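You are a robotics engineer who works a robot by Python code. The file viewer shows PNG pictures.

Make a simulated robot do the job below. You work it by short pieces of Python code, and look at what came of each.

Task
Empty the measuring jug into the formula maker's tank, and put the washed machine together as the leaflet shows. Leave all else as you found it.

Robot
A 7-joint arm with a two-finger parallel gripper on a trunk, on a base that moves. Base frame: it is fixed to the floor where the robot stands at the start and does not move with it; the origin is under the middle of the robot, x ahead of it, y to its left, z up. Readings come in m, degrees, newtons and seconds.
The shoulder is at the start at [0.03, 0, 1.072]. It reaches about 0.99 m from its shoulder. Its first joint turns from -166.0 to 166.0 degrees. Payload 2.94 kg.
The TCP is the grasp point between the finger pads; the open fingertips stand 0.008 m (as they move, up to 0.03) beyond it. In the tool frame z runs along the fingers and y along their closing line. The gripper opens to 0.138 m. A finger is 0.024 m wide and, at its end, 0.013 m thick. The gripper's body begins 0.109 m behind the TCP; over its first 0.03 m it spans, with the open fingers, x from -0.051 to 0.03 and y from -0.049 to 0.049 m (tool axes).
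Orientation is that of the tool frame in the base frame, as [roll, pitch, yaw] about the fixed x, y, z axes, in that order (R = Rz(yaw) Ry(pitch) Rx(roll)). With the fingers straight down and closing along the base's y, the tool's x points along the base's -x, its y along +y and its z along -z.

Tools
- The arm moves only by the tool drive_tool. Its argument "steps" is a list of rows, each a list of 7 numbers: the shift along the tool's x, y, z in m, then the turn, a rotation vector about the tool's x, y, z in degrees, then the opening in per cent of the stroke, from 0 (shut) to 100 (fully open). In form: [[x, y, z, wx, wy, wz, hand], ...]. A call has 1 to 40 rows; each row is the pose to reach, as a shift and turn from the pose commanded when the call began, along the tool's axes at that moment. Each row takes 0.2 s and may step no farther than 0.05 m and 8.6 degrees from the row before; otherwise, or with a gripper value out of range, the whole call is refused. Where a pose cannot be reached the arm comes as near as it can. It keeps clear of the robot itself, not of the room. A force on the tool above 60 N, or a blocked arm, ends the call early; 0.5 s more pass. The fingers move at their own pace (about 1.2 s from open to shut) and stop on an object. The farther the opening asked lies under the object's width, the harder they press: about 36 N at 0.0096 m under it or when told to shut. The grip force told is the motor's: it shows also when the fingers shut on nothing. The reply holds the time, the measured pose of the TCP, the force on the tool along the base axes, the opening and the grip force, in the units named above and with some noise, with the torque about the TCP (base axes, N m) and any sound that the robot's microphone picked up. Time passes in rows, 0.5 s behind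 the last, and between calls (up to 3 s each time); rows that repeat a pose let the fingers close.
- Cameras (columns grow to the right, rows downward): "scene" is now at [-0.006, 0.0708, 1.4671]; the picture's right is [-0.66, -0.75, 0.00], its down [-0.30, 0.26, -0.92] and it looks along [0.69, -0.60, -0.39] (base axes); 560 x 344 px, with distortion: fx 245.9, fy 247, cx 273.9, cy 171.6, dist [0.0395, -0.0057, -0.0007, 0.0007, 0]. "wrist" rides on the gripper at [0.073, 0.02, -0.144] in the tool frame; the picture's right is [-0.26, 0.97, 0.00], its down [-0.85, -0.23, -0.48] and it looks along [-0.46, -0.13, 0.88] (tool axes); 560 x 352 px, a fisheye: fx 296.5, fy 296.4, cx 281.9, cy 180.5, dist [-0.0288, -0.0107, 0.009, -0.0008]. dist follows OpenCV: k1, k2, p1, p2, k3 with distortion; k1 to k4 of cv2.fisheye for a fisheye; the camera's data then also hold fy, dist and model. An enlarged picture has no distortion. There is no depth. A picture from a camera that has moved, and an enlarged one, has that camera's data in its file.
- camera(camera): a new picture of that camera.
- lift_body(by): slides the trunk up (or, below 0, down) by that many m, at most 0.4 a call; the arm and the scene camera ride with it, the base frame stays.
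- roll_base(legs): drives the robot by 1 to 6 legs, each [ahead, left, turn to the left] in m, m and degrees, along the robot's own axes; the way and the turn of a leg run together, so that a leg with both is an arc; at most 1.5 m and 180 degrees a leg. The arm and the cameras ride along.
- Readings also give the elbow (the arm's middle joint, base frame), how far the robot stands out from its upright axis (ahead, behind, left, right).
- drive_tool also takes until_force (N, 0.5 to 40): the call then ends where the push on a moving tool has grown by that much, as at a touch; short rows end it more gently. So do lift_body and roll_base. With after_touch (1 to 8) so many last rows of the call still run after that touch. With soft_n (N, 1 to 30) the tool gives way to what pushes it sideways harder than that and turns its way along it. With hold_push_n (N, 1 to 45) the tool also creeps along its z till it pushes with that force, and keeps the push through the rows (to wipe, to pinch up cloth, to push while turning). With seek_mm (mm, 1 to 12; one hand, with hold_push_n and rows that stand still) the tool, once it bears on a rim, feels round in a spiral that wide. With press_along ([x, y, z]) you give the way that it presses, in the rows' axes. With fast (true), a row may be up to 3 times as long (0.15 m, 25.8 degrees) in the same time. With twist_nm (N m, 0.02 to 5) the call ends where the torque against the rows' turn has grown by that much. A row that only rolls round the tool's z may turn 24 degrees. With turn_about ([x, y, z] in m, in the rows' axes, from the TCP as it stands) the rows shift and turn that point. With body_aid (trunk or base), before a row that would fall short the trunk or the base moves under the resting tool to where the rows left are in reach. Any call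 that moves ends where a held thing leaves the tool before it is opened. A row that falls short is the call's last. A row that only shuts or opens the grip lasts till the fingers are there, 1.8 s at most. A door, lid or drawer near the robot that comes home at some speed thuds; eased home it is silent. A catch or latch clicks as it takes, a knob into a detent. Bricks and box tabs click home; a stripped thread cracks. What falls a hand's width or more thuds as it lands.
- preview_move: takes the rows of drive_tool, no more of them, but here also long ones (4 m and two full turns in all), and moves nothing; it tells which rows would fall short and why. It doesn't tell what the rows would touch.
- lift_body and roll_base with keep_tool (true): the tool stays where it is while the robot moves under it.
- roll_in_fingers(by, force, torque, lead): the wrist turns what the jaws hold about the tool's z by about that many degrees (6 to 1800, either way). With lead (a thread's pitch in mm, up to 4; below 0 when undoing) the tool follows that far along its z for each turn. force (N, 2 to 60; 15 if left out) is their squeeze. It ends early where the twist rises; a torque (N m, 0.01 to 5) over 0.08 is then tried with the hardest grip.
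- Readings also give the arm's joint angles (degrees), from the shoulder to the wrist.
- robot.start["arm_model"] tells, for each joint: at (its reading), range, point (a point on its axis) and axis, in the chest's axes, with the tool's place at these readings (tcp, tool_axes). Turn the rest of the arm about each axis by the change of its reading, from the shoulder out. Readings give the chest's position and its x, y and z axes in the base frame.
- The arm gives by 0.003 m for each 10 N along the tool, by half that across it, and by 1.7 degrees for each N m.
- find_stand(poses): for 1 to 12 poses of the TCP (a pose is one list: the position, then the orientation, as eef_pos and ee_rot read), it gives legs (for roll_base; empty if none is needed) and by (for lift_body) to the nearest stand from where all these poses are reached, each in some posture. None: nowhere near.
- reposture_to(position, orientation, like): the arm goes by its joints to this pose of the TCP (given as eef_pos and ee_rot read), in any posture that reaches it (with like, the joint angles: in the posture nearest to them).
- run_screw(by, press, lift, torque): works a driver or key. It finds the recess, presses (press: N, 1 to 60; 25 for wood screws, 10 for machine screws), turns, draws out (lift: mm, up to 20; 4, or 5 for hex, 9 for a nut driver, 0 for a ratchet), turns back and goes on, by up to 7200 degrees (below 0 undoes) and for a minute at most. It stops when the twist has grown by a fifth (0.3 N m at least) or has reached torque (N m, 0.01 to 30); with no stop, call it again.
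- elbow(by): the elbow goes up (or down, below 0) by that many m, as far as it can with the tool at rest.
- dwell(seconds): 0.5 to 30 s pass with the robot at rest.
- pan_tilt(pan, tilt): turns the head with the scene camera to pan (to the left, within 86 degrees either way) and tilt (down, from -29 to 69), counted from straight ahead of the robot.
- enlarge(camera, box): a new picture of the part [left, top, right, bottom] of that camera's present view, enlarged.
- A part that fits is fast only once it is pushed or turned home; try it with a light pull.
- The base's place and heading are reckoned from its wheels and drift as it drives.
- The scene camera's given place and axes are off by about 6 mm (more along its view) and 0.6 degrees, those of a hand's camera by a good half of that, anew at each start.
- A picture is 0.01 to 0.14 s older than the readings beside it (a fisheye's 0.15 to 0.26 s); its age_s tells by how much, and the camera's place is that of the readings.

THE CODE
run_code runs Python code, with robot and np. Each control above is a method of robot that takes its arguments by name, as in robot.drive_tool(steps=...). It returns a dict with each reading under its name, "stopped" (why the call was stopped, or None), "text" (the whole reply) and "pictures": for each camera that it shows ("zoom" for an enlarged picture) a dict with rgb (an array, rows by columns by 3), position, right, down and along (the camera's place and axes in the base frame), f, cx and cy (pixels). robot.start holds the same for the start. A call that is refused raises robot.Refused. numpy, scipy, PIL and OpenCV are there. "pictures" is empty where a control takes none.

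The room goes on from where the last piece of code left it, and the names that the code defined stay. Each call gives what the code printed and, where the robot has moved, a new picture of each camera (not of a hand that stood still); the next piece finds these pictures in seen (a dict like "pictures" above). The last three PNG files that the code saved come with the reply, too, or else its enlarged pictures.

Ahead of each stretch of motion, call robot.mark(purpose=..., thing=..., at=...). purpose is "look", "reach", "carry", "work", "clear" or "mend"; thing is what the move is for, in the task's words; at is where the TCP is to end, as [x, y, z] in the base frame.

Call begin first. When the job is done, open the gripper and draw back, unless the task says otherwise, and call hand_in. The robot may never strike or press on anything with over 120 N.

Request:
begin()

```text
The code runs in /workdir/runs/start0.
clock: 0.0
eef_pos: [0.1602, -0.4224, 1.0523]
ee_rot: [-179.9, 0.0, -180.0]
contact_force: [0.7, -0.6, 1.2]
wrist_torque: [0.02, 0.0, -0.03]
opening: 0.138
finger_force: 0.1
joint angles: [27.5, 17.3, -55.0, 99.8, 14.9, 70.6, -86.3]
elbow: [0.1282, -0.0813, 1.4086]
trunk travel left (down, up): [-0.292, 0.162]
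robot x, y, heading: [-0.0014, 0.0004, 0.2]
stands out: [0.283, 0.283, 0.283, 0.516]
chest position: [0.0001, -0.0001, 1.072]
chest axes: [[1.0, 0.0, 0.0], [0.0, 1.0, 0.0], [0.0, 0.0, 1.0]]
head pan, tilt: [-41.0, 23.1]
at 0 s; pictures: scene, wrist
```

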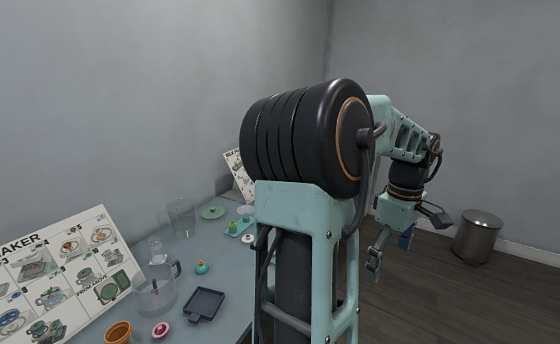

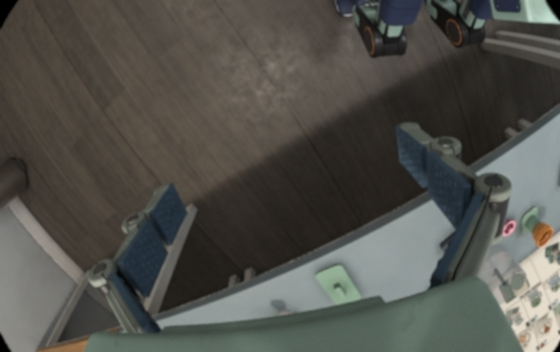

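```python
import numpy as np, json
from PIL import Image
print(robot.start.keys())
print(robot.start['arm_model'])
robot.mark(purpose="look", thing="formula maker parts and leaflet", at=[0.16,-0.4224,1.0523])
r=robot.pan_tilt(pan=5,tilt=35)
print(r['text'])
print(r.keys())
```

```text
dict_keys(['stopped', 'text', 'clock', 'eef_pos', 'ee_rot', 'contact_force', 'wrist_torque', 'opening', 'finger_force', 'joint angles', 'elbow', 'trunk travel left (down, up)', 'robot x, y, heading', 'stands out', 'chest position', 'chest axes', 'head pan, tilt', 'pictures', 'arm_model'])
{'at': [27.52, 17.27, -54.96, 99.83, 14.94, 70.64, -86.29], 'range': [[-164.0, 164.0], [-84.0, 118.0], [-147.0, 147.0], [2.0, 147.0], [-164.0, 164.0], [-115.0, 115.0], [-172.0, 172.0]], 'point': [[0.03, 0.0, -0.14], [0.03, 0.0, 0.0], [0.0584, -0.0148, 0.1031], [0.1285, -0.0829, 0.3379], [0.1449, -0.1987, 0.332], [0.1595, -0.4228, 0.2533], [0.1595, -0.4229, 0.1833]], 'axis': [[0.0, 0.0, -1.0], [0.4621, 0.8868, 0.0], [0.2633, -0.1372, 0.9549], [0.9587, 0.1479, -0.2431], [0.0613, -0.9416, -0.331], [0.9979, 0.0649, 0.0002], [0.0002, -0.0005, -1.0]], 'slides': [False, False, False, False, False, False, False], 'tcp': [0.1595, -0.4229, -0.0187], 'tool_axes': [[-1.0, -0.0002, -0.0002], [-0.0002, 1.0, -0.0005], [0.0002, -0.0005, -1.0]]}
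clock: 1.5
eef_pos: [0.1602, -0.4224, 1.0523]
ee_rot: [-179.9, 0.0, -180.0]
contact_force: [-0.5, 0.5, 0.1]
wrist_torque: [0.04, 0.01, 0.01]
opening: 0.138
finger_force: 0.0
joint angles: [27.5, 17.3, -55.0, 99.8, 14.9, 70.6, -86.3]
elbow: [0.1282, -0.0813, 1.4086]
trunk travel left (down, up): [-0.292, 0.162]
robot x, y, heading: [-0.0014, 0.0004, 0.2]
stands out: [0.283, 0.283, 0.283, 0.516]
chest position: [0.0001, -0.0001, 1.072]
chest axes: [[1.0, 0.0, 0.0], [0.0, 1.0, 0.0], [0.0, 0.0, 1.0]]
head pan, tilt: [5.1, 35.1]
dict_keys(['stopped', 'text', 'clock', 'eef_pos', 'ee_rot', 'contact_force', 'wrist_torque', 'opening', 'finger_force', 'joint angles', 'elbow', 'trunk travel left (down, up)', 'robot x, y, heading', 'stands out', 'chest position', 'chest axes', 'head pan, tilt', 'pictures'])
at 2 s; pictures: scene, wrist
```

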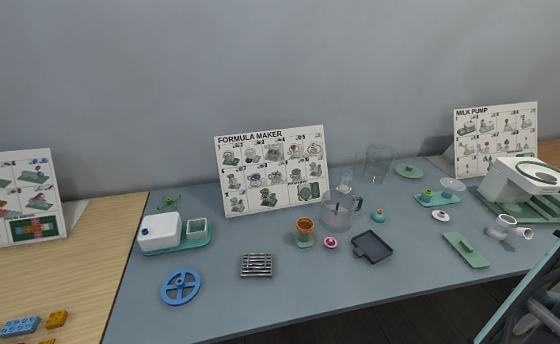

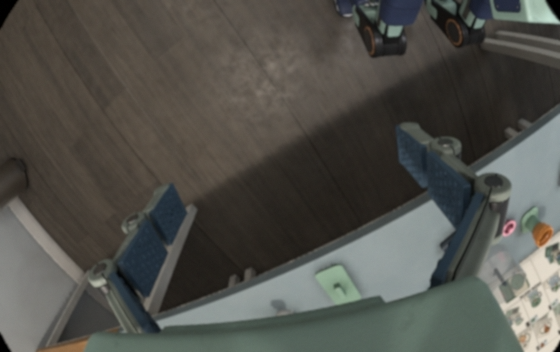

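```python
def zoom(cam, box, name):
    r=robot.enlarge(camera=cam, box=box)
    p=r['pictures']['zoom']
    Image.fromarray(p['rgb']).save(name+'.png')
    return p
p=zoom('scene',[205,115,340,225],'a')
print({k:(v if k!='rgb' else v.shape) for k,v in p.items()})
print({k:(v if k!='rgb' else v.shape) for k,v in seen['scene'].items()})
p=zoom('scene',[120,180,290,315],'b')
p=zoom('scene',[280,135,440,275],'c')
```

```text
{'position': array([0.0124, 0.1432, 1.4471]), 'right': array([ 0.0886, -0.9961,  0.    ]), 'down': array([-0.5723, -0.0509, -0.8185]), 'along': array([ 0.8153,  0.0725, -0.5745]), 'f': 773.0, 'cx': 284.4, 'cy': 176.6, 'age_s': 0.049, 'rgb': (344, 560, 3)}
{'position': array([0.0124, 0.1432, 1.4471]), 'right': array([ 0.0886, -0.9961,  0.    ]), 'down': array([-0.5723, -0.0509, -0.8185]), 'along': array([ 0.8153,  0.0725, -0.5745]), 'f': 245.9, 'cx': 273.9, 'cy': 171.6, 'fy': 247.0, 'dist': array([ 0.0395, -0.0057, -0.0007,  0.0007,  0.    ]), 'model': 'radial', 'age_s': 0.049, 'rgb': (344, 560, 3)}
at 2 s; pictures: a.png, b.png, c.png
```

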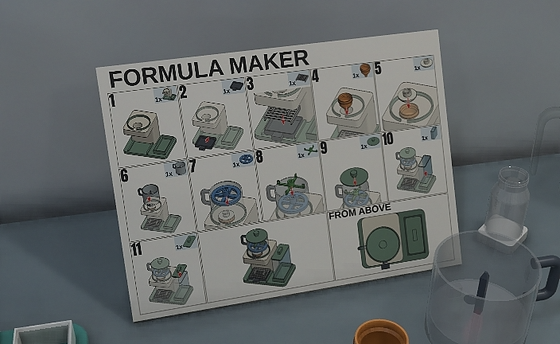

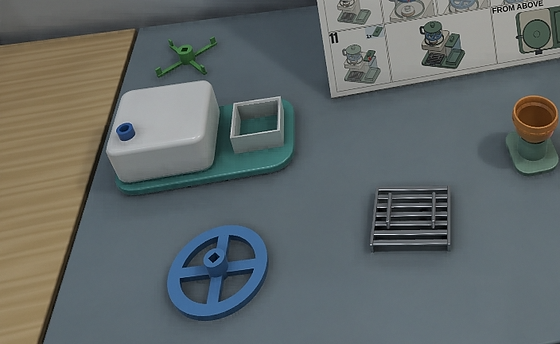

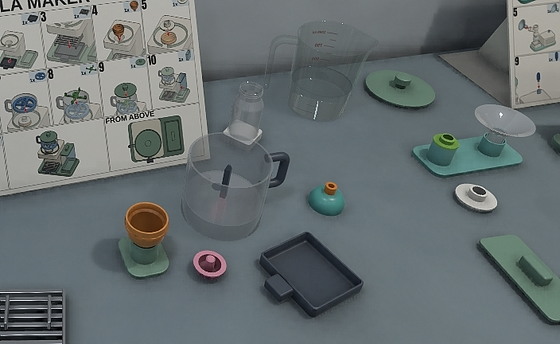

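```python
def zoom(cam, box, name, s=2):
    r=robot.enlarge(camera=cam, box=box)
    p=r['pictures']['zoom']
    im=Image.fromarray(p['rgb'])
    im.resize((im.width*s,im.height*s),Image.LANCZOS).save(name+'.png')
    return p
p=zoom('scene',[213,135,278,175],'a')
p=zoom('scene',[265,130,330,170],'b')
p=zoom('scene',[215,160,280,200],'c')
```

```text
at 2 s; pictures: a.png, b.png, c.png
```

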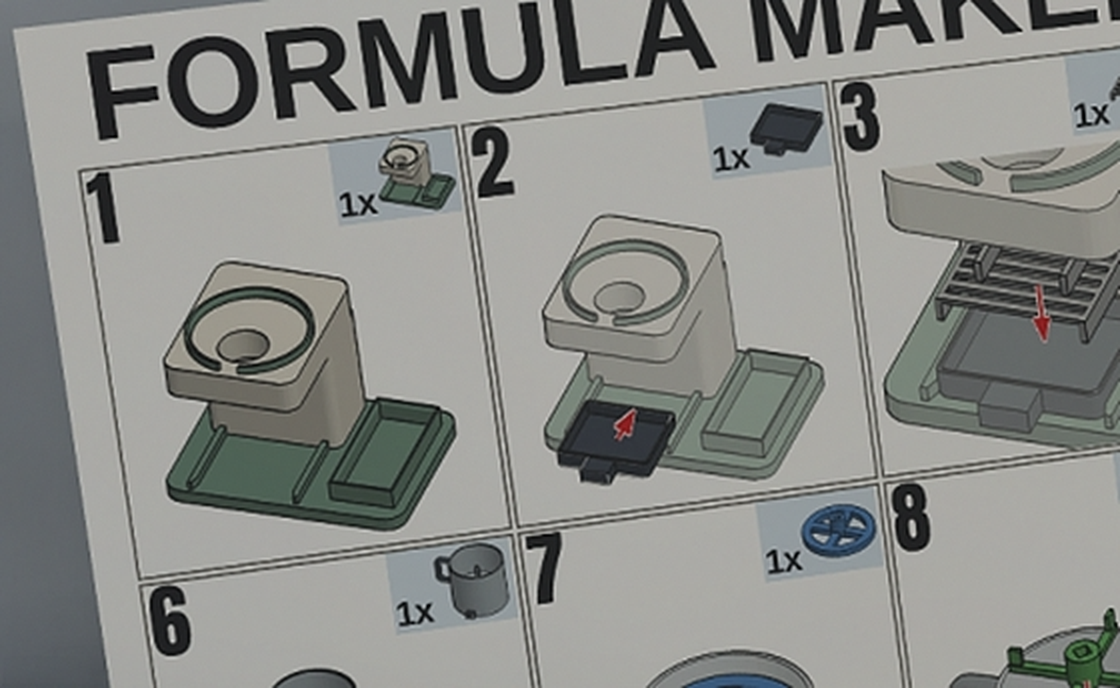

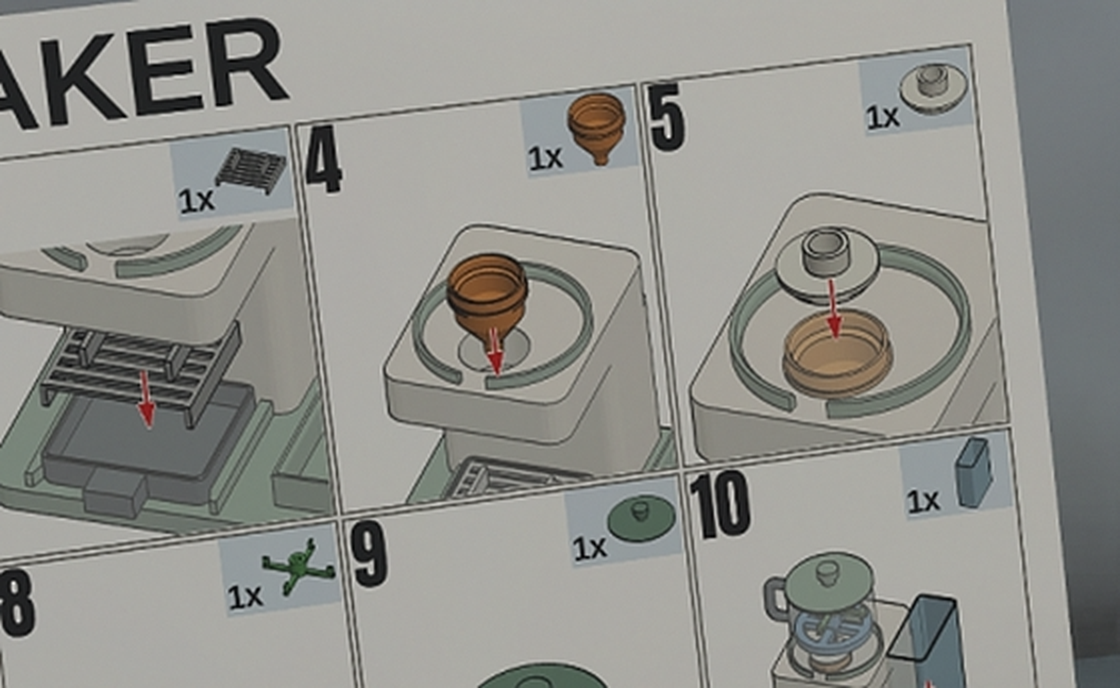

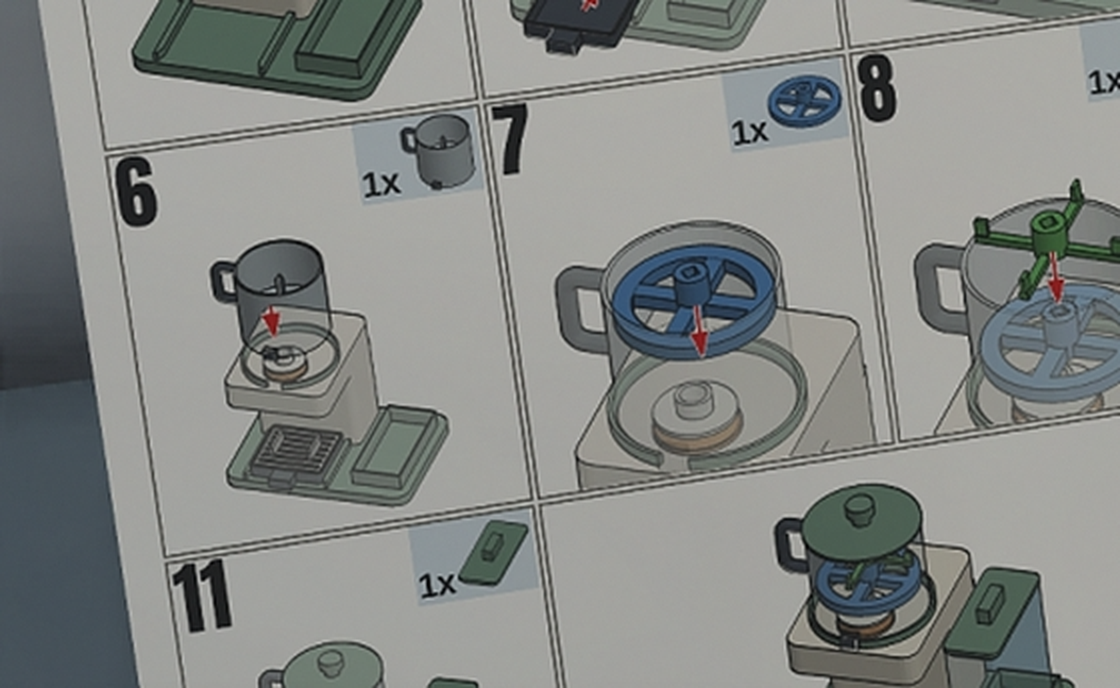

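```python
p=zoom('scene',[268,155,333,205],'a')
p=zoom('scene',[218,180,293,222],'b')
p=zoom('scene',[430,140,560,275],'c')
```

```text
at 2 s; pictures: a.png, b.png, c.png
```

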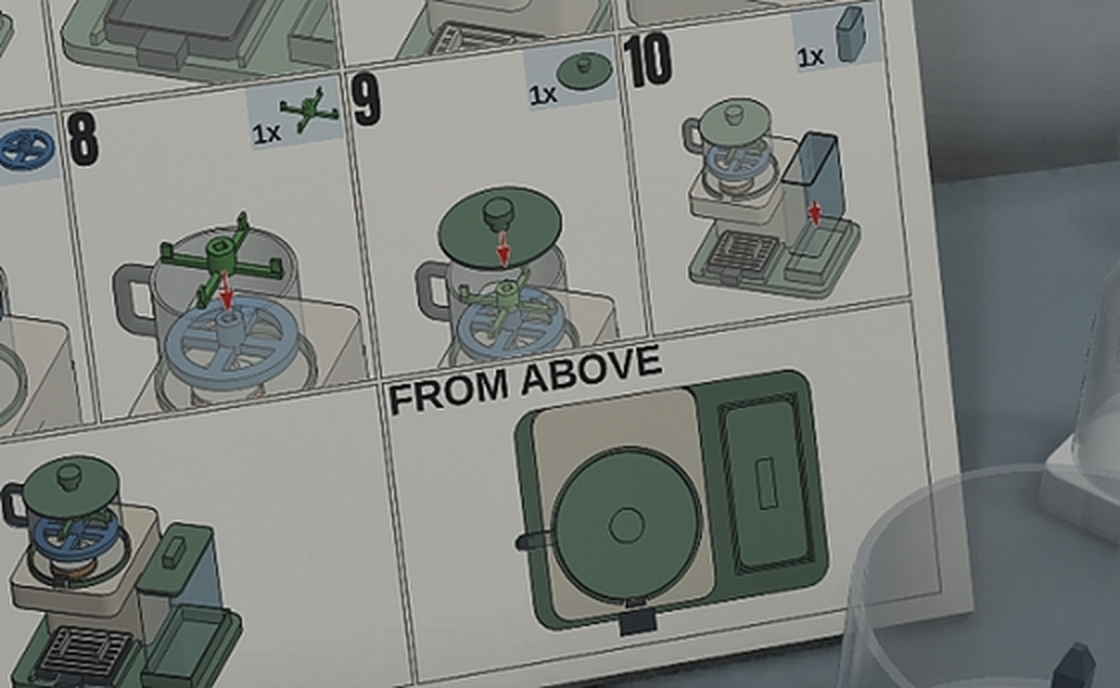

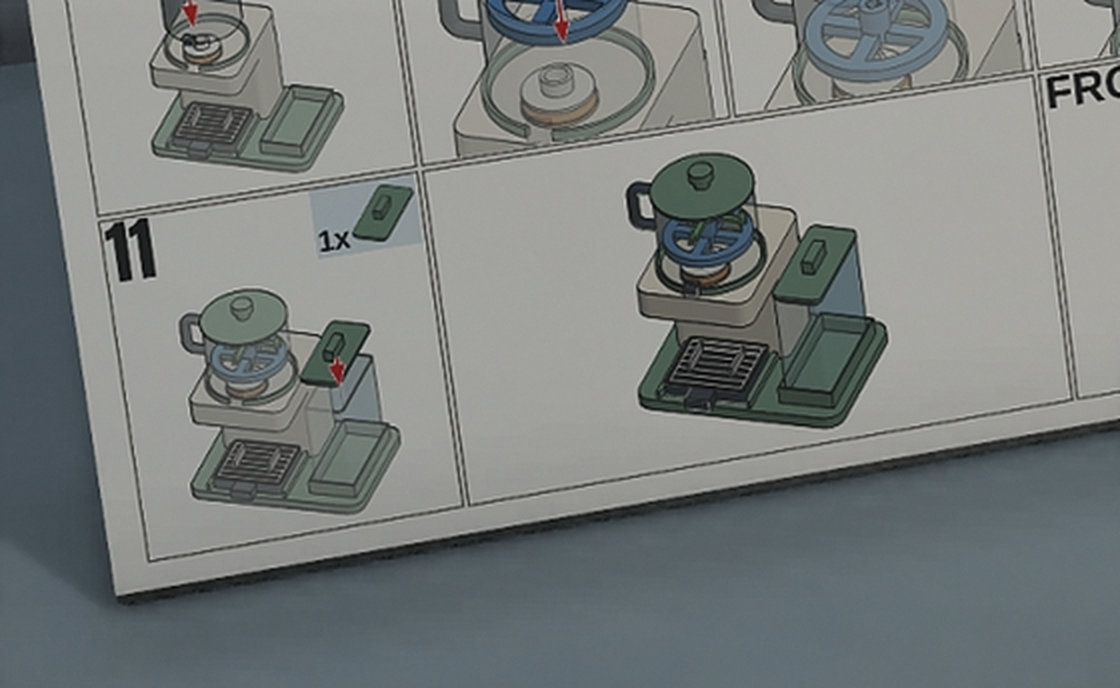

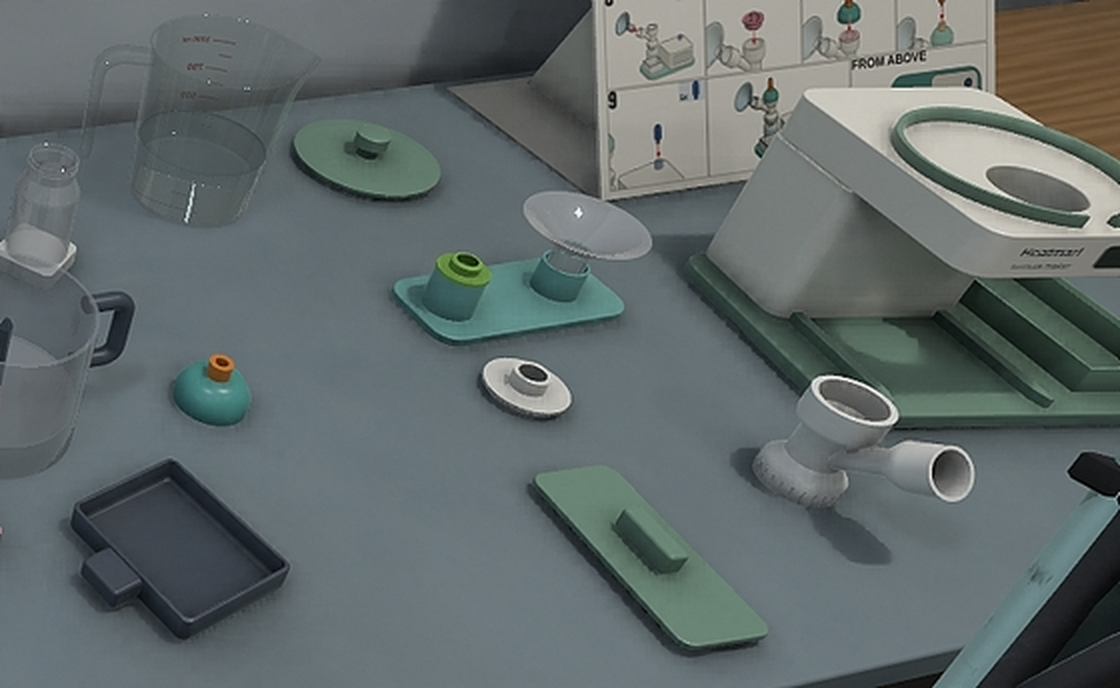

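```python
S0=seen['scene']
W0=seen['wrist']
Z0=[]
for i,b in enumerate([[130,185,260,265],[130,240,290,325],[280,190,410,270],[330,135,450,215],[400,170,500,235],[430,200,560,280],[460,145,560,225]]):
    Z0.append(robot.enlarge(camera='scene', box=b)['pictures']['zoom'])
robot.mark(purpose="look", thing="formula maker's tank", at=[0.16,-0.4224,1.0523])
r=robot.pan_tilt(pan=-22,tilt=35)
p=zoom('wrist',[180,180,440,340],'a')
```

```text
at 3 s; pictures: scene, wrist, a.png
```

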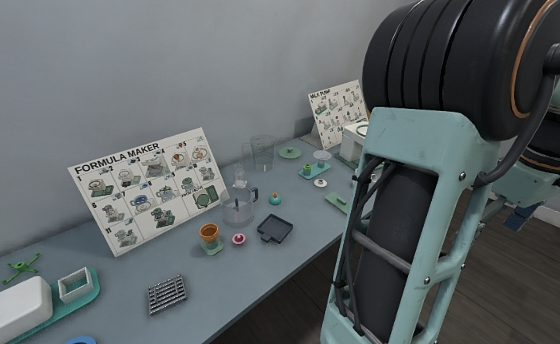

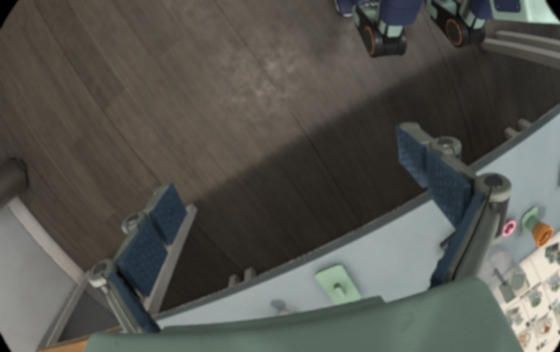

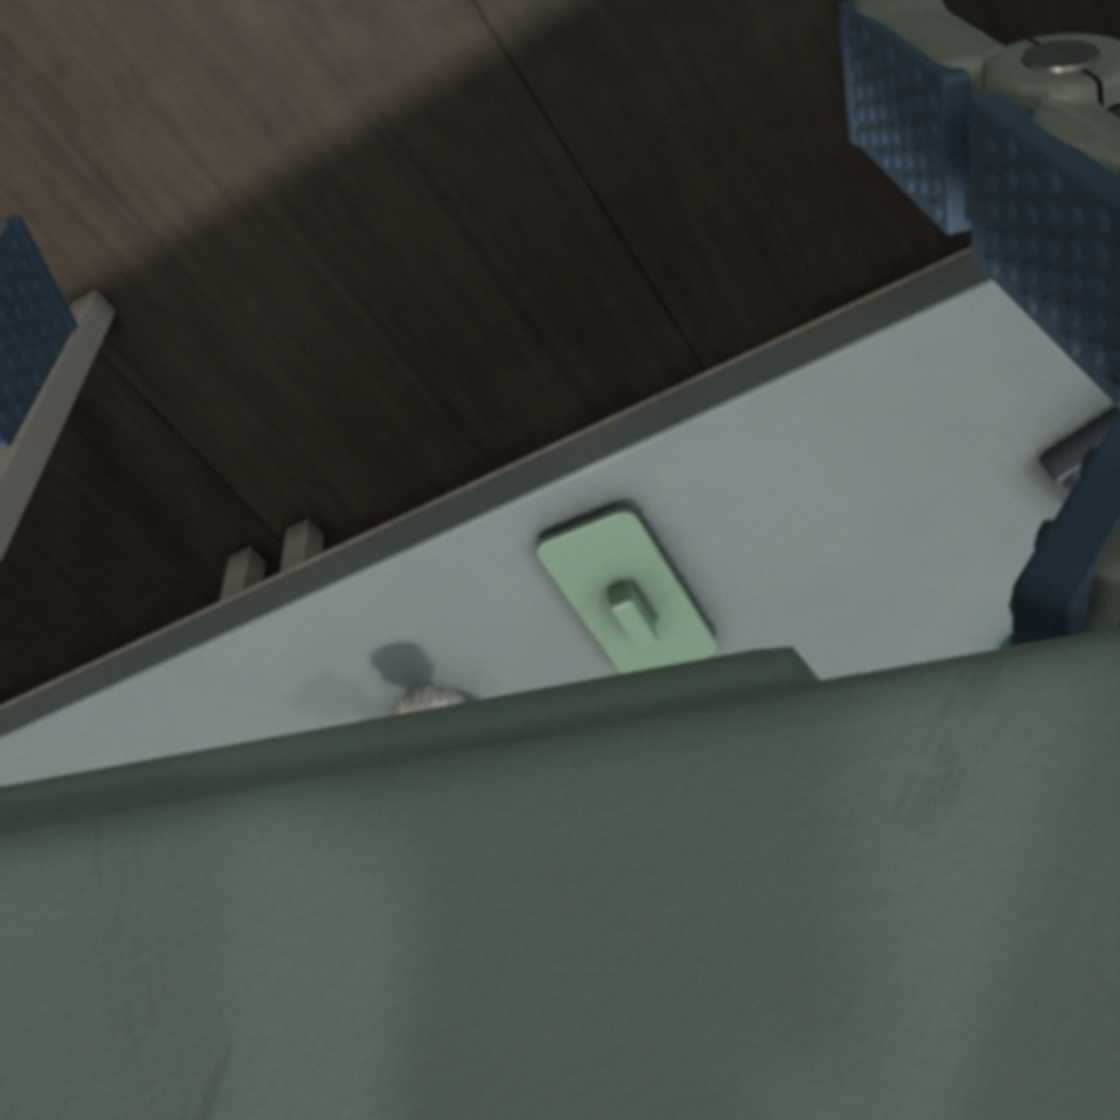

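```python
import cv2
from scipy.spatial.transform import Rotation as Rot, Slerp
from scipy.optimize import least_squares
np.set_printoptions(precision=4,suppress=True,linewidth=150)
def Kof(p):
    return np.array([[p['f'],0,p['cx']],[0,p.get('fy',p['f']),p['cy']],[0,0,1.]])
def Rc(p):
    M=np.array([p['right'],p['down'],p['along']],float).T
    U,_,Vt=np.linalg.svd(M); return U@Vt
def ray(p,u,v):
    K=Kof(p); pt=np.array([[[u,v]]],float)
    if p.get('model')=='radial': x=cv2.undistortPoints(pt,K,np.array(p['dist']))[0,0]
    elif p.get('model') is not None: x=cv2.fisheye.undistortPoints(pt,K,np.array(p['dist']))[0,0]
    else: x=np.array([(u-K[0,2])/K[0,0],(v-K[1,2])/K[1,1]])
    d=Rc(p)@np.array([x[0],x[1],1.]); return np.array(p['position']),d/np.linalg.norm(d)
def proj(p,P):
    P=np.atleast_2d(np.array(P,float)); X=(P-p['position'])@Rc(p); K=Kof(p)
    if p.get('model')=='radial': uv=cv2.projectPoints(X.reshape(-1,1,3),np.zeros(3),np.zeros(3),K,np.array(p['dist']))[0][:,0]
    elif p.get('model') is not None: uv=cv2.fisheye.projectPoints(X.reshape(-1,1,3),np.zeros(3),np.zeros(3),K,np.array(p['dist']))[0][:,0]
    else: uv=np.c_[K[0,0]*X[:,0]/X[:,2]+K[0,2],K[1,1]*X[:,1]/X[:,2]+K[1,2]]
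    return uv
def us(u,s=2): return (np.array(u,float)+0.5)/s-0.5
def onz(p,uv,z,s=1):
    o,d=ray(p,*us(uv,s)); return o+d*(z-o[2])/d[2]
def tri(obs):
    A=np.zeros((3,3));b=np.zeros(3);rs=[]
    for p,uv,s in obs:
        o,d=ray(p,*us(uv,s));M=np.eye(3)-np.outer(d,d);A+=M;b+=M@o;rs.append((o,M))
    X=np.linalg.solve(A,b)
    return X,[round(float(np.linalg.norm(M@(X-o))),4) for o,M in rs]
print(W0.keys(),W0.get('model'))
Wz=p
for i,n in zip([5,6,2],'abc'):
    im=Image.fromarray(Z0[i]['rgb']); im.resize((im.width*2,im.height*2),Image.LANCZOS).save(n+'.png')
```

```text
dict_keys(['position', 'right', 'down', 'along', 'f', 'cx', 'cy', 'fy', 'dist', 'model', 'age_s', 'rgb']) fisheye
at 3 s; pictures: a.png, b.png, c.png
```

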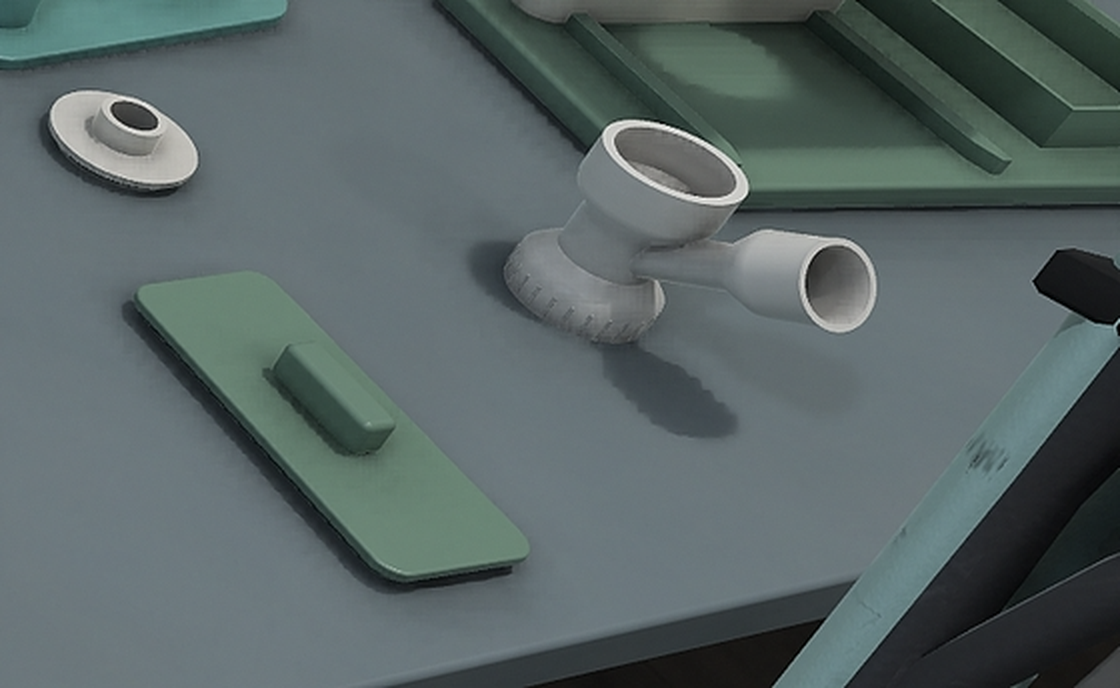

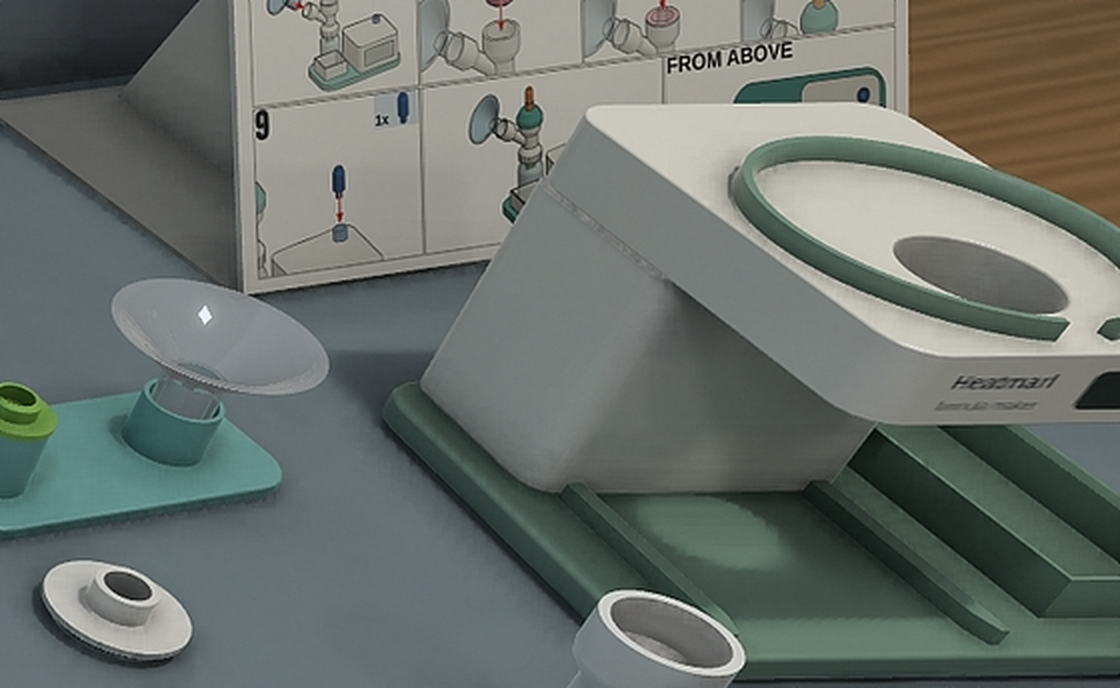

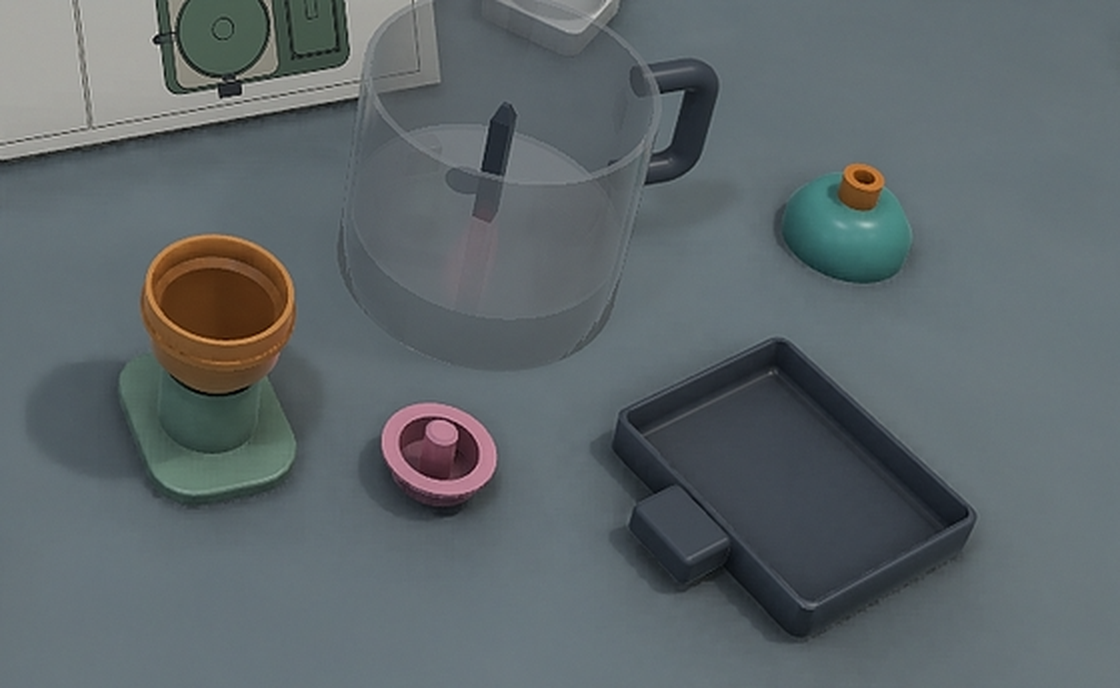

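```python
print(tri([(Z0[5],(523,554),2),(Wz,(540,549),2)]))
print(tri([(Z0[5],(392,572),2),(Wz,(632,513),2)]))
for z in [0.72,0.75]:
  print(z)
  for n,uv in dict(wheel=(180,286),spider=(170,203),grille=(257,266),funnel=(304,240),tray=(372,247),cont=(336,220),jug=(374,178),lid=(408,171),disc=(441,216),tlid=(466,250),pump=(496,233),mBL=(470,191),edge1=(230,333),edge2=(520,274),back1=(150,190),back2=(440,154),leafL=(226,218),leafR=(329,198)).items():
    print(n,onz(S0,uv,z))
```

```text
(array([ 0.5217, -0.451 ,  0.793 ]), [0.0013, 0.0013])
(array([ 0.5066, -0.3983,  0.7961]), [0.0002, 0.0002])
0.72
wheel [0.4105 0.4689 0.72  ]
spider [0.7692 0.6626 0.72  ]
grille [0.498  0.2428 0.72  ]
funnel [0.6193 0.086  0.72  ]
tray [ 0.6113 -0.1543  0.72  ]
cont [ 0.7311 -0.0429  0.72  ]
jug [ 1.0332 -0.2613  0.72  ]
lid [ 1.1096 -0.446   0.72  ]
disc [ 0.794  -0.4643  0.72  ]
tlid [ 0.6314 -0.4731  0.72  ]
pump [ 0.7224 -0.6219  0.72  ]
mBL [ 0.9703 -0.6634  0.72  ]
edge1 [0.297  0.2852 0.72  ]
edge2 [ 0.5535 -0.5888  0.72  ]
back1 [0.8466 0.7916 0.72  ]
back2 [ 1.2967 -0.6787  0.72  ]
leafL [0.7024 0.3995 0.72  ]
leafR [ 0.8628 -0.0276  0.72  ]
0.75
wheel [0.3941 0.4555 0.75  ]
spider [0.738  0.6412 0.75  ]
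grille [0.4779 0.2387 0.75  ]
funnel [0.5942 0.0883 0.75  ]
tray [ 0.5865 -0.142   0.75  ]
cont [ 0.7014 -0.0352  0.75  ]
jug [ 0.9911 -0.2446  0.75  ]
lid [ 1.0644 -0.4217  0.75  ]
disc [ 0.7617 -0.4392  0.75  ]
tlid [ 0.6059 -0.4477  0.75  ]
pump [ 0.6931 -0.5904  0.75  ]
mBL [ 0.9308 -0.6302  0.75  ]
edge1 [0.2853 0.2794 0.75  ]
edge2 [ 0.5312 -0.5586  0.75  ]
back1 [0.8122 0.7649 0.75  ]
back2 [ 1.2437 -0.6448  0.75  ]
leafL [0.6739 0.3889 0.75  ]
leafR [ 0.8277 -0.0206  0.75  ]
at 3 s; pictures: none, as the robot has not moved
```

```python
z=0.785
for n,uv in dict(wheel=(180,286),spider=(170,203),grille=(257,266),funnel=(304,240),tray=(372,247),cont=(336,220),jug=(374,178),lid=(408,171),disc=(441,216),tlid=(466,250),pump=(496,233),mBL=(470,191),edge1=(230,333),edge2=(520,274),back1=(150,190),back2=(440,154),leafL=(226,218),leafR=(329,198),left1=(150,191),left2=(101,343)).items():
    print(n,onz(S0,uv,z))
print('edge',onz(Z0[5],(420,680),z,2),onz(Z0[5],(860,573),z,2), onz(Wz,(0,738),z,2),onz(Wz,(990,280),z,2))
print('machine front bottom',onz(Z0[5],(745,208),z,2),onz(Z0[5],(1119,203),z,2))
print('machine left bottom',onz(Z0[6],(385,430),z,2),onz(Z0[6],(580,622),z,2))
print('rails',[onz(Z0[6],uv,z+0.015,2) for uv in [(565,500),(1000,640),(806,497),(1042,616)]])
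AM=robot.start['arm_model']
q0=np.array(AM['at']);PT=np.array(AM['point']);AX=np.array(AM['axis']);AX/=np.linalg.norm(AX,axis=1)[:,None];RNG=np.array(AM['range'])
def fk(q,full=False):
    R=np.eye(3);t=np.zeros(3);pts=[]
    for i in range(7):
        pts.append(R@PT[i]+t)
        Ri=Rot.from_rotvec(AX[i]*np.radians(q[i]-q0[i])).as_matrix()
        t=t+R@(PT[i]-Ri@PT[i]);R=R@Ri
    p=R@np.array(AM['tcp'])+t;Rt=R@np.array(AM['tool_axes']).T
    return (p,Rt,np.array(pts)) if full else (p,Rt)
print(fk(np.zeros(7),True))
```

```text
wheel [0.3749 0.4398 0.785 ]
spider [0.7016 0.6162 0.785 ]
grille [0.4546 0.2339 0.785 ]
funnel [0.565  0.0911 0.785 ]
tray [ 0.5577 -0.1277  0.785 ]
cont [ 0.6668 -0.0262  0.785 ]
jug [ 0.9419 -0.2252  0.785 ]
lid [ 1.0116 -0.3933  0.785 ]
disc [ 0.7241 -0.41    0.785 ]
tlid [ 0.5761 -0.418   0.785 ]
pump [ 0.659  -0.5535  0.785 ]
mBL [ 0.8847 -0.5913  0.785 ]
edge1 [0.2716 0.2725 0.785 ]
edge2 [ 0.5051 -0.5234  0.785 ]
back1 [0.772  0.7336 0.785 ]
back2 [ 1.1819 -0.6052  0.785 ]
leafL [0.6407 0.3766 0.785 ]
leafR [ 0.7868 -0.0124  0.785 ]
left1 [0.7658 0.7304 0.785 ]
left2 [0.2291 0.5657 0.785 ]
edge [ 0.4728 -0.3941  0.785 ] [ 0.5288 -0.5693  0.785 ] [ 0.6066 -0.8196  0.785 ] [ 0.4135 -0.2087  0.785 ]
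machine front bottom [ 0.7069 -0.6471  0.785 ] [ 0.7236 -0.8031  0.785 ]
machine left bottom [ 0.8589 -0.5882  0.785 ] [ 0.7349 -0.601   0.785 ]
rails [array([ 0.7968, -0.6243,  0.8   ]), array([ 0.723 , -0.7489,  0.8   ]), array([ 0.8083, -0.7316,  0.8   ]), array([ 0.7391, -0.777 ,  0.8   ])]
(array([0.03  , 0.0002, 0.9819]), array([[ 1.    ,  0.    ,  0.0001],
       [-0.    ,  1.    , -0.0001],
       [-0.0001,  0.0001,  1.    ]]), array([[ 0.03  ,  0.    , -0.14  ],
       [ 0.03  ,  0.    ,  0.    ],
       [ 0.03  , -0.    ,  0.108 ],
       [ 0.0642,  0.0001,  0.36  ],
       [ 0.03  ,  0.0001,  0.472 ],
       [ 0.03  ,  0.0001,  0.7099],
       [ 0.0299,  0.0001,  0.7799]]))
at 3 s; pictures: none, as the robot has not moved
```

```python
def save(p,n,s=2):
    im=Image.fromarray(p['rgb']); im.resize((im.width*s,im.height*s),Image.LANCZOS).save(n+'.png')
S1=seen['scene']
J1=zoom('scene',[230,125,305,180],'a')
zoom('scene',[135,265,205,320],'b')
zoom('scene',[0,245,60,285],'c')
print(onz(W0,(88,333),0.785))
```

```text
[ 0.7166 -1.2838  0.785 ]
at 3 s; pictures: a.png, b.png, c.png
```

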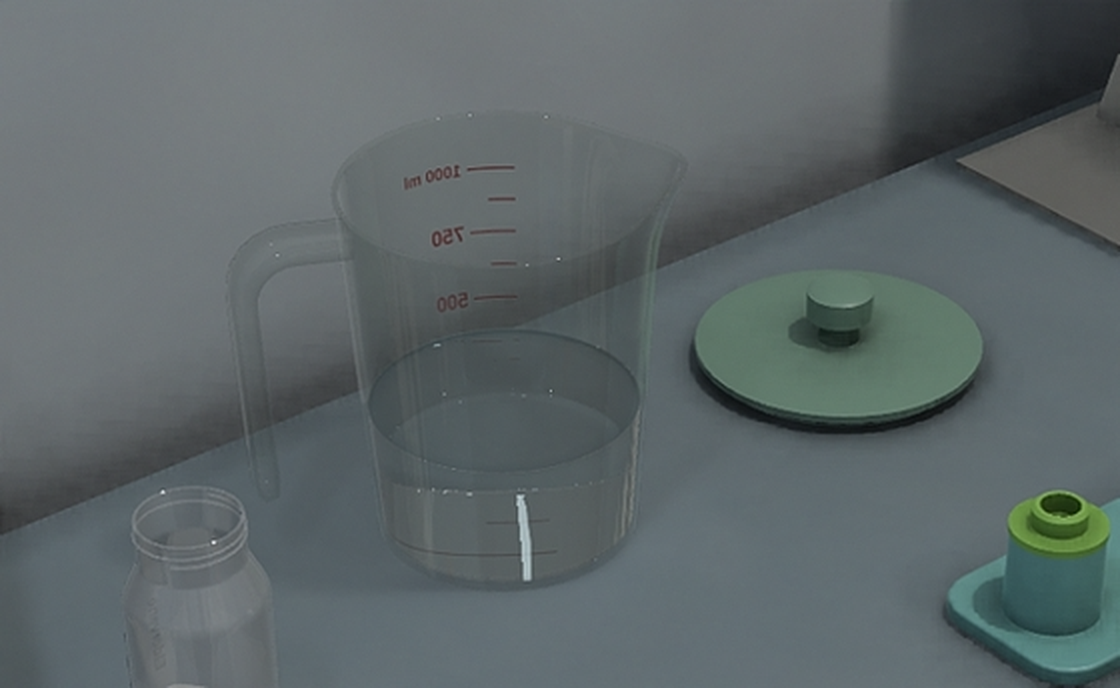

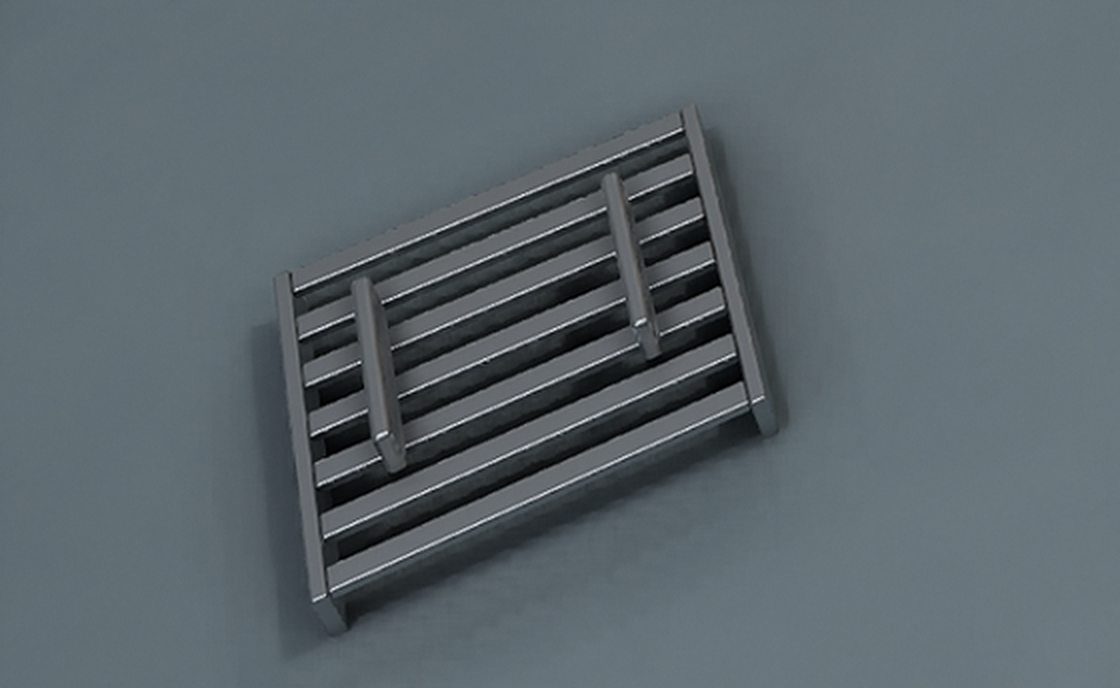

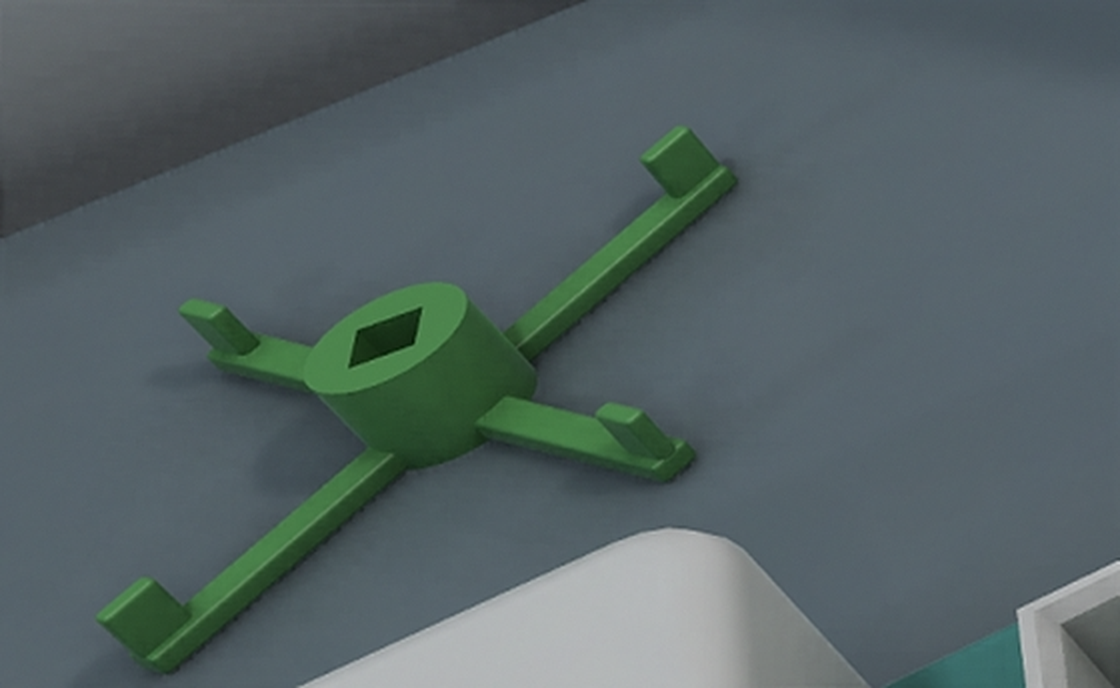

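```python
TZ=0.785
def circfit(p,uvs,z,s=2):
    P=np.array([onz(p,uv,z,s)[:2] for uv in uvs])
    A=np.c_[2*P,np.ones(len(P))];b=(P**2).sum(1);c=np.linalg.lstsq(A,b,rcond=None)[0]
    r=np.sqrt(c[2]+c[0]**2+c[1]**2);return c[:2],r,np.abs(np.linalg.norm(P-c[:2],axis=1)-r).max()
print(circfit(J1,[(510,589),(384,530),(637,525),(420,570),(600,570)],TZ))
for h in [0.13,0.14,0.15,0.16]:
    c=circfit(J1,[(333,190),(510,268),(505,110),(380,135),(400,250),(620,245)],TZ+h)
    sp=onz(J1,(687,163),TZ+h,2)
    print(h,c,sp,np.degrees(np.arctan2(*(sp[:2]-c[0])[::-1])),np.linalg.norm(sp[:2]-c[0]))
Z1={}
for n,b in dict(cont=[210,182,275,232],tray=[250,208,305,246],funnel=[185,218,240,256],disc=[295,145,350,192]).items():
    Z1[n]=robot.enlarge(camera='scene', box=b)['pictures']['zoom']
save(Z1['cont'],'a');save(Z0[3],'b')
im=Image.fromarray(robot.start['pictures']['scene']['rgb']).crop((340,150,480,295));im.resize((im.width*6,im.height*6),Image.LANCZOS).save('c.png')
```

```text
(array([ 0.9396, -0.2251]), np.float64(0.04904779588062531), np.float64(0.0008388207575022247))
0.13 (array([ 0.9624, -0.2339]), np.float64(0.061903899519456615), np.float64(0.0015138737248141451)) [ 0.9531 -0.3027  0.915 ] -97.73654083548489 0.06943909449218735
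0.14 (array([ 0.9444, -0.2276]), np.float64(0.06074051106768397), np.float64(0.0014854227997229477)) [ 0.9353 -0.2952  0.925 ] -97.73654083548685 0.06813409365602914
0.15 (array([ 0.9265, -0.2214]), np.float64(0.05957712261589865), np.float64(0.0014569718746184346)) [ 0.9175 -0.2876  0.935 ] -97.73654083548615 0.06682909281986722
0.16 (array([ 0.9085, -0.2151]), np.float64(0.05841373416411061), np.float64(0.0014285209495068646)) [ 0.8997 -0.28    0.945 ] -97.7365408354854 0.0655240919836997
at 3 s; pictures: a.png, b.png, c.png
```

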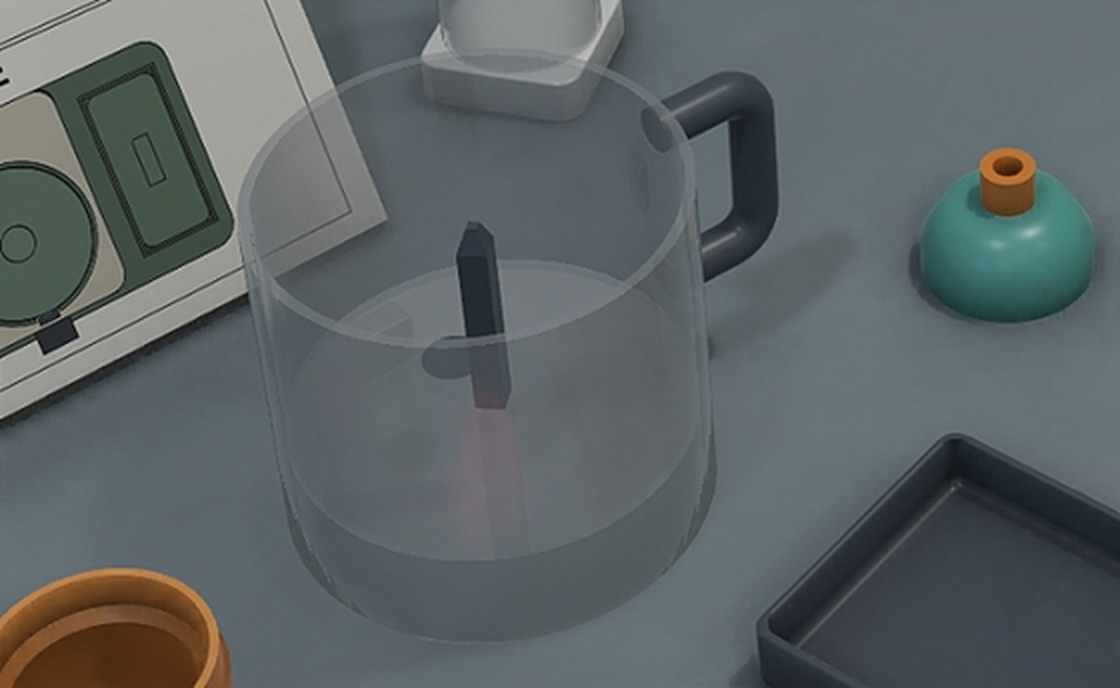

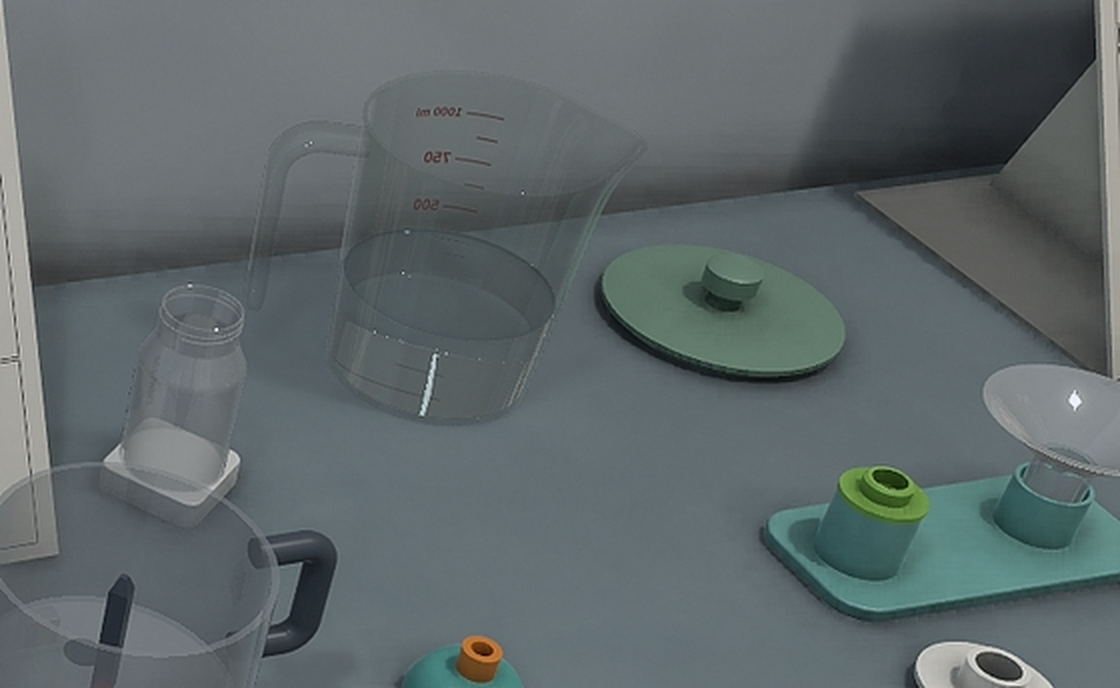

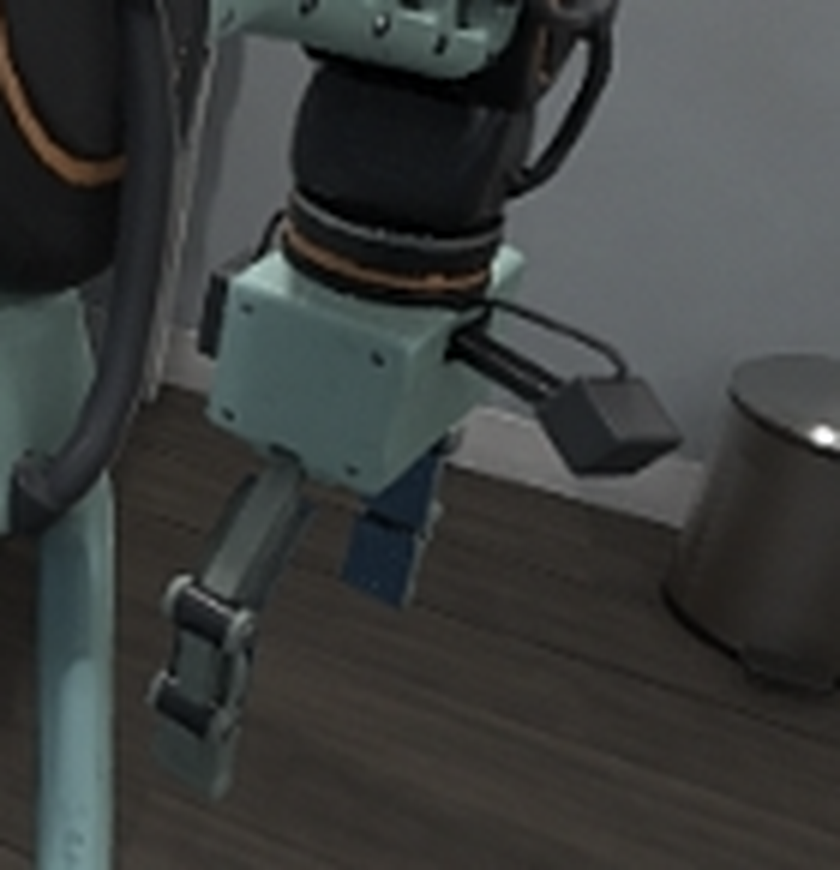

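```python
ST={'r':r}
def upd(r,show=True):
    ST['r']=r
    if show:
        print('t',r['clock'],'pos',np.array(r['eef_pos']),'rot',r['ee_rot'],'F',r['contact_force'],'T',r['wrist_torque'],'open',r['opening'],'grip',r['finger_force'])
        print('  q',r['joint angles'],'elbow',r['elbow'],'base',r['robot x, y, heading'],'chest z',r['chest position'][2],'stopped',r['stopped'])
        known=('clock','eef_pos','ee_rot','contact_force','wrist_torque','opening','finger_force','joint angles','elbow','trunk travel','robot x, y','stands out','chest ','head pan')
        for l in r['text'].split('\n'):
            if l.strip() and not l.startswith(known): print('  >>',l)
    return r
def leg_to(x,y,h):
    bx,by,bh=ST['r']['robot x, y, heading'];a=np.radians(bh)
    d=np.array([[np.cos(a),np.sin(a)],[-np.sin(a),np.cos(a)]])@np.array([x-bx,y-by]);th=np.radians(h-bh)
    if abs(th)>1e-6:
        V=np.array([[np.sin(th),-(1-np.cos(th))],[1-np.cos(th),np.sin(th)]])/th;d=np.linalg.solve(V,d)
    return [float(d[0]),float(d[1]),float(h-bh)]
def Rz(a): return Rot.from_euler('z',a,degrees=True).as_matrix()
def tcp_after(x,y,h):
    bx,by,bh=ST['r']['robot x, y, heading']
    return (Rz(h-bh)@(np.array(ST['r']['eef_pos'])-[bx,by,0])+[x,y,0]).tolist()
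robot.mark(purpose="reach", thing="measuring jug", at=tcp_after(0.236,-0.534,17))
r=upd(robot.roll_base(legs=[leg_to(0.236,-0.534,17)]))
```

```text
t 8.4 pos [ 0.5096 -0.8993  1.0531] rot [-180.0, 0.0, -162.8] F [0.1, 0.0, -0.9] T [0.0, 0.03, -0.01] open 0.138 grip 0.1
  q [27.5, 17.3, -55.0, 99.8, 14.9, 70.7, -86.3] elbow [0.3786, -0.5815, 1.4101] base [0.2362, -0.5411, 16.8] chest z 1.0724 stopped None
at 8 s; pictures: scene, wrist
```

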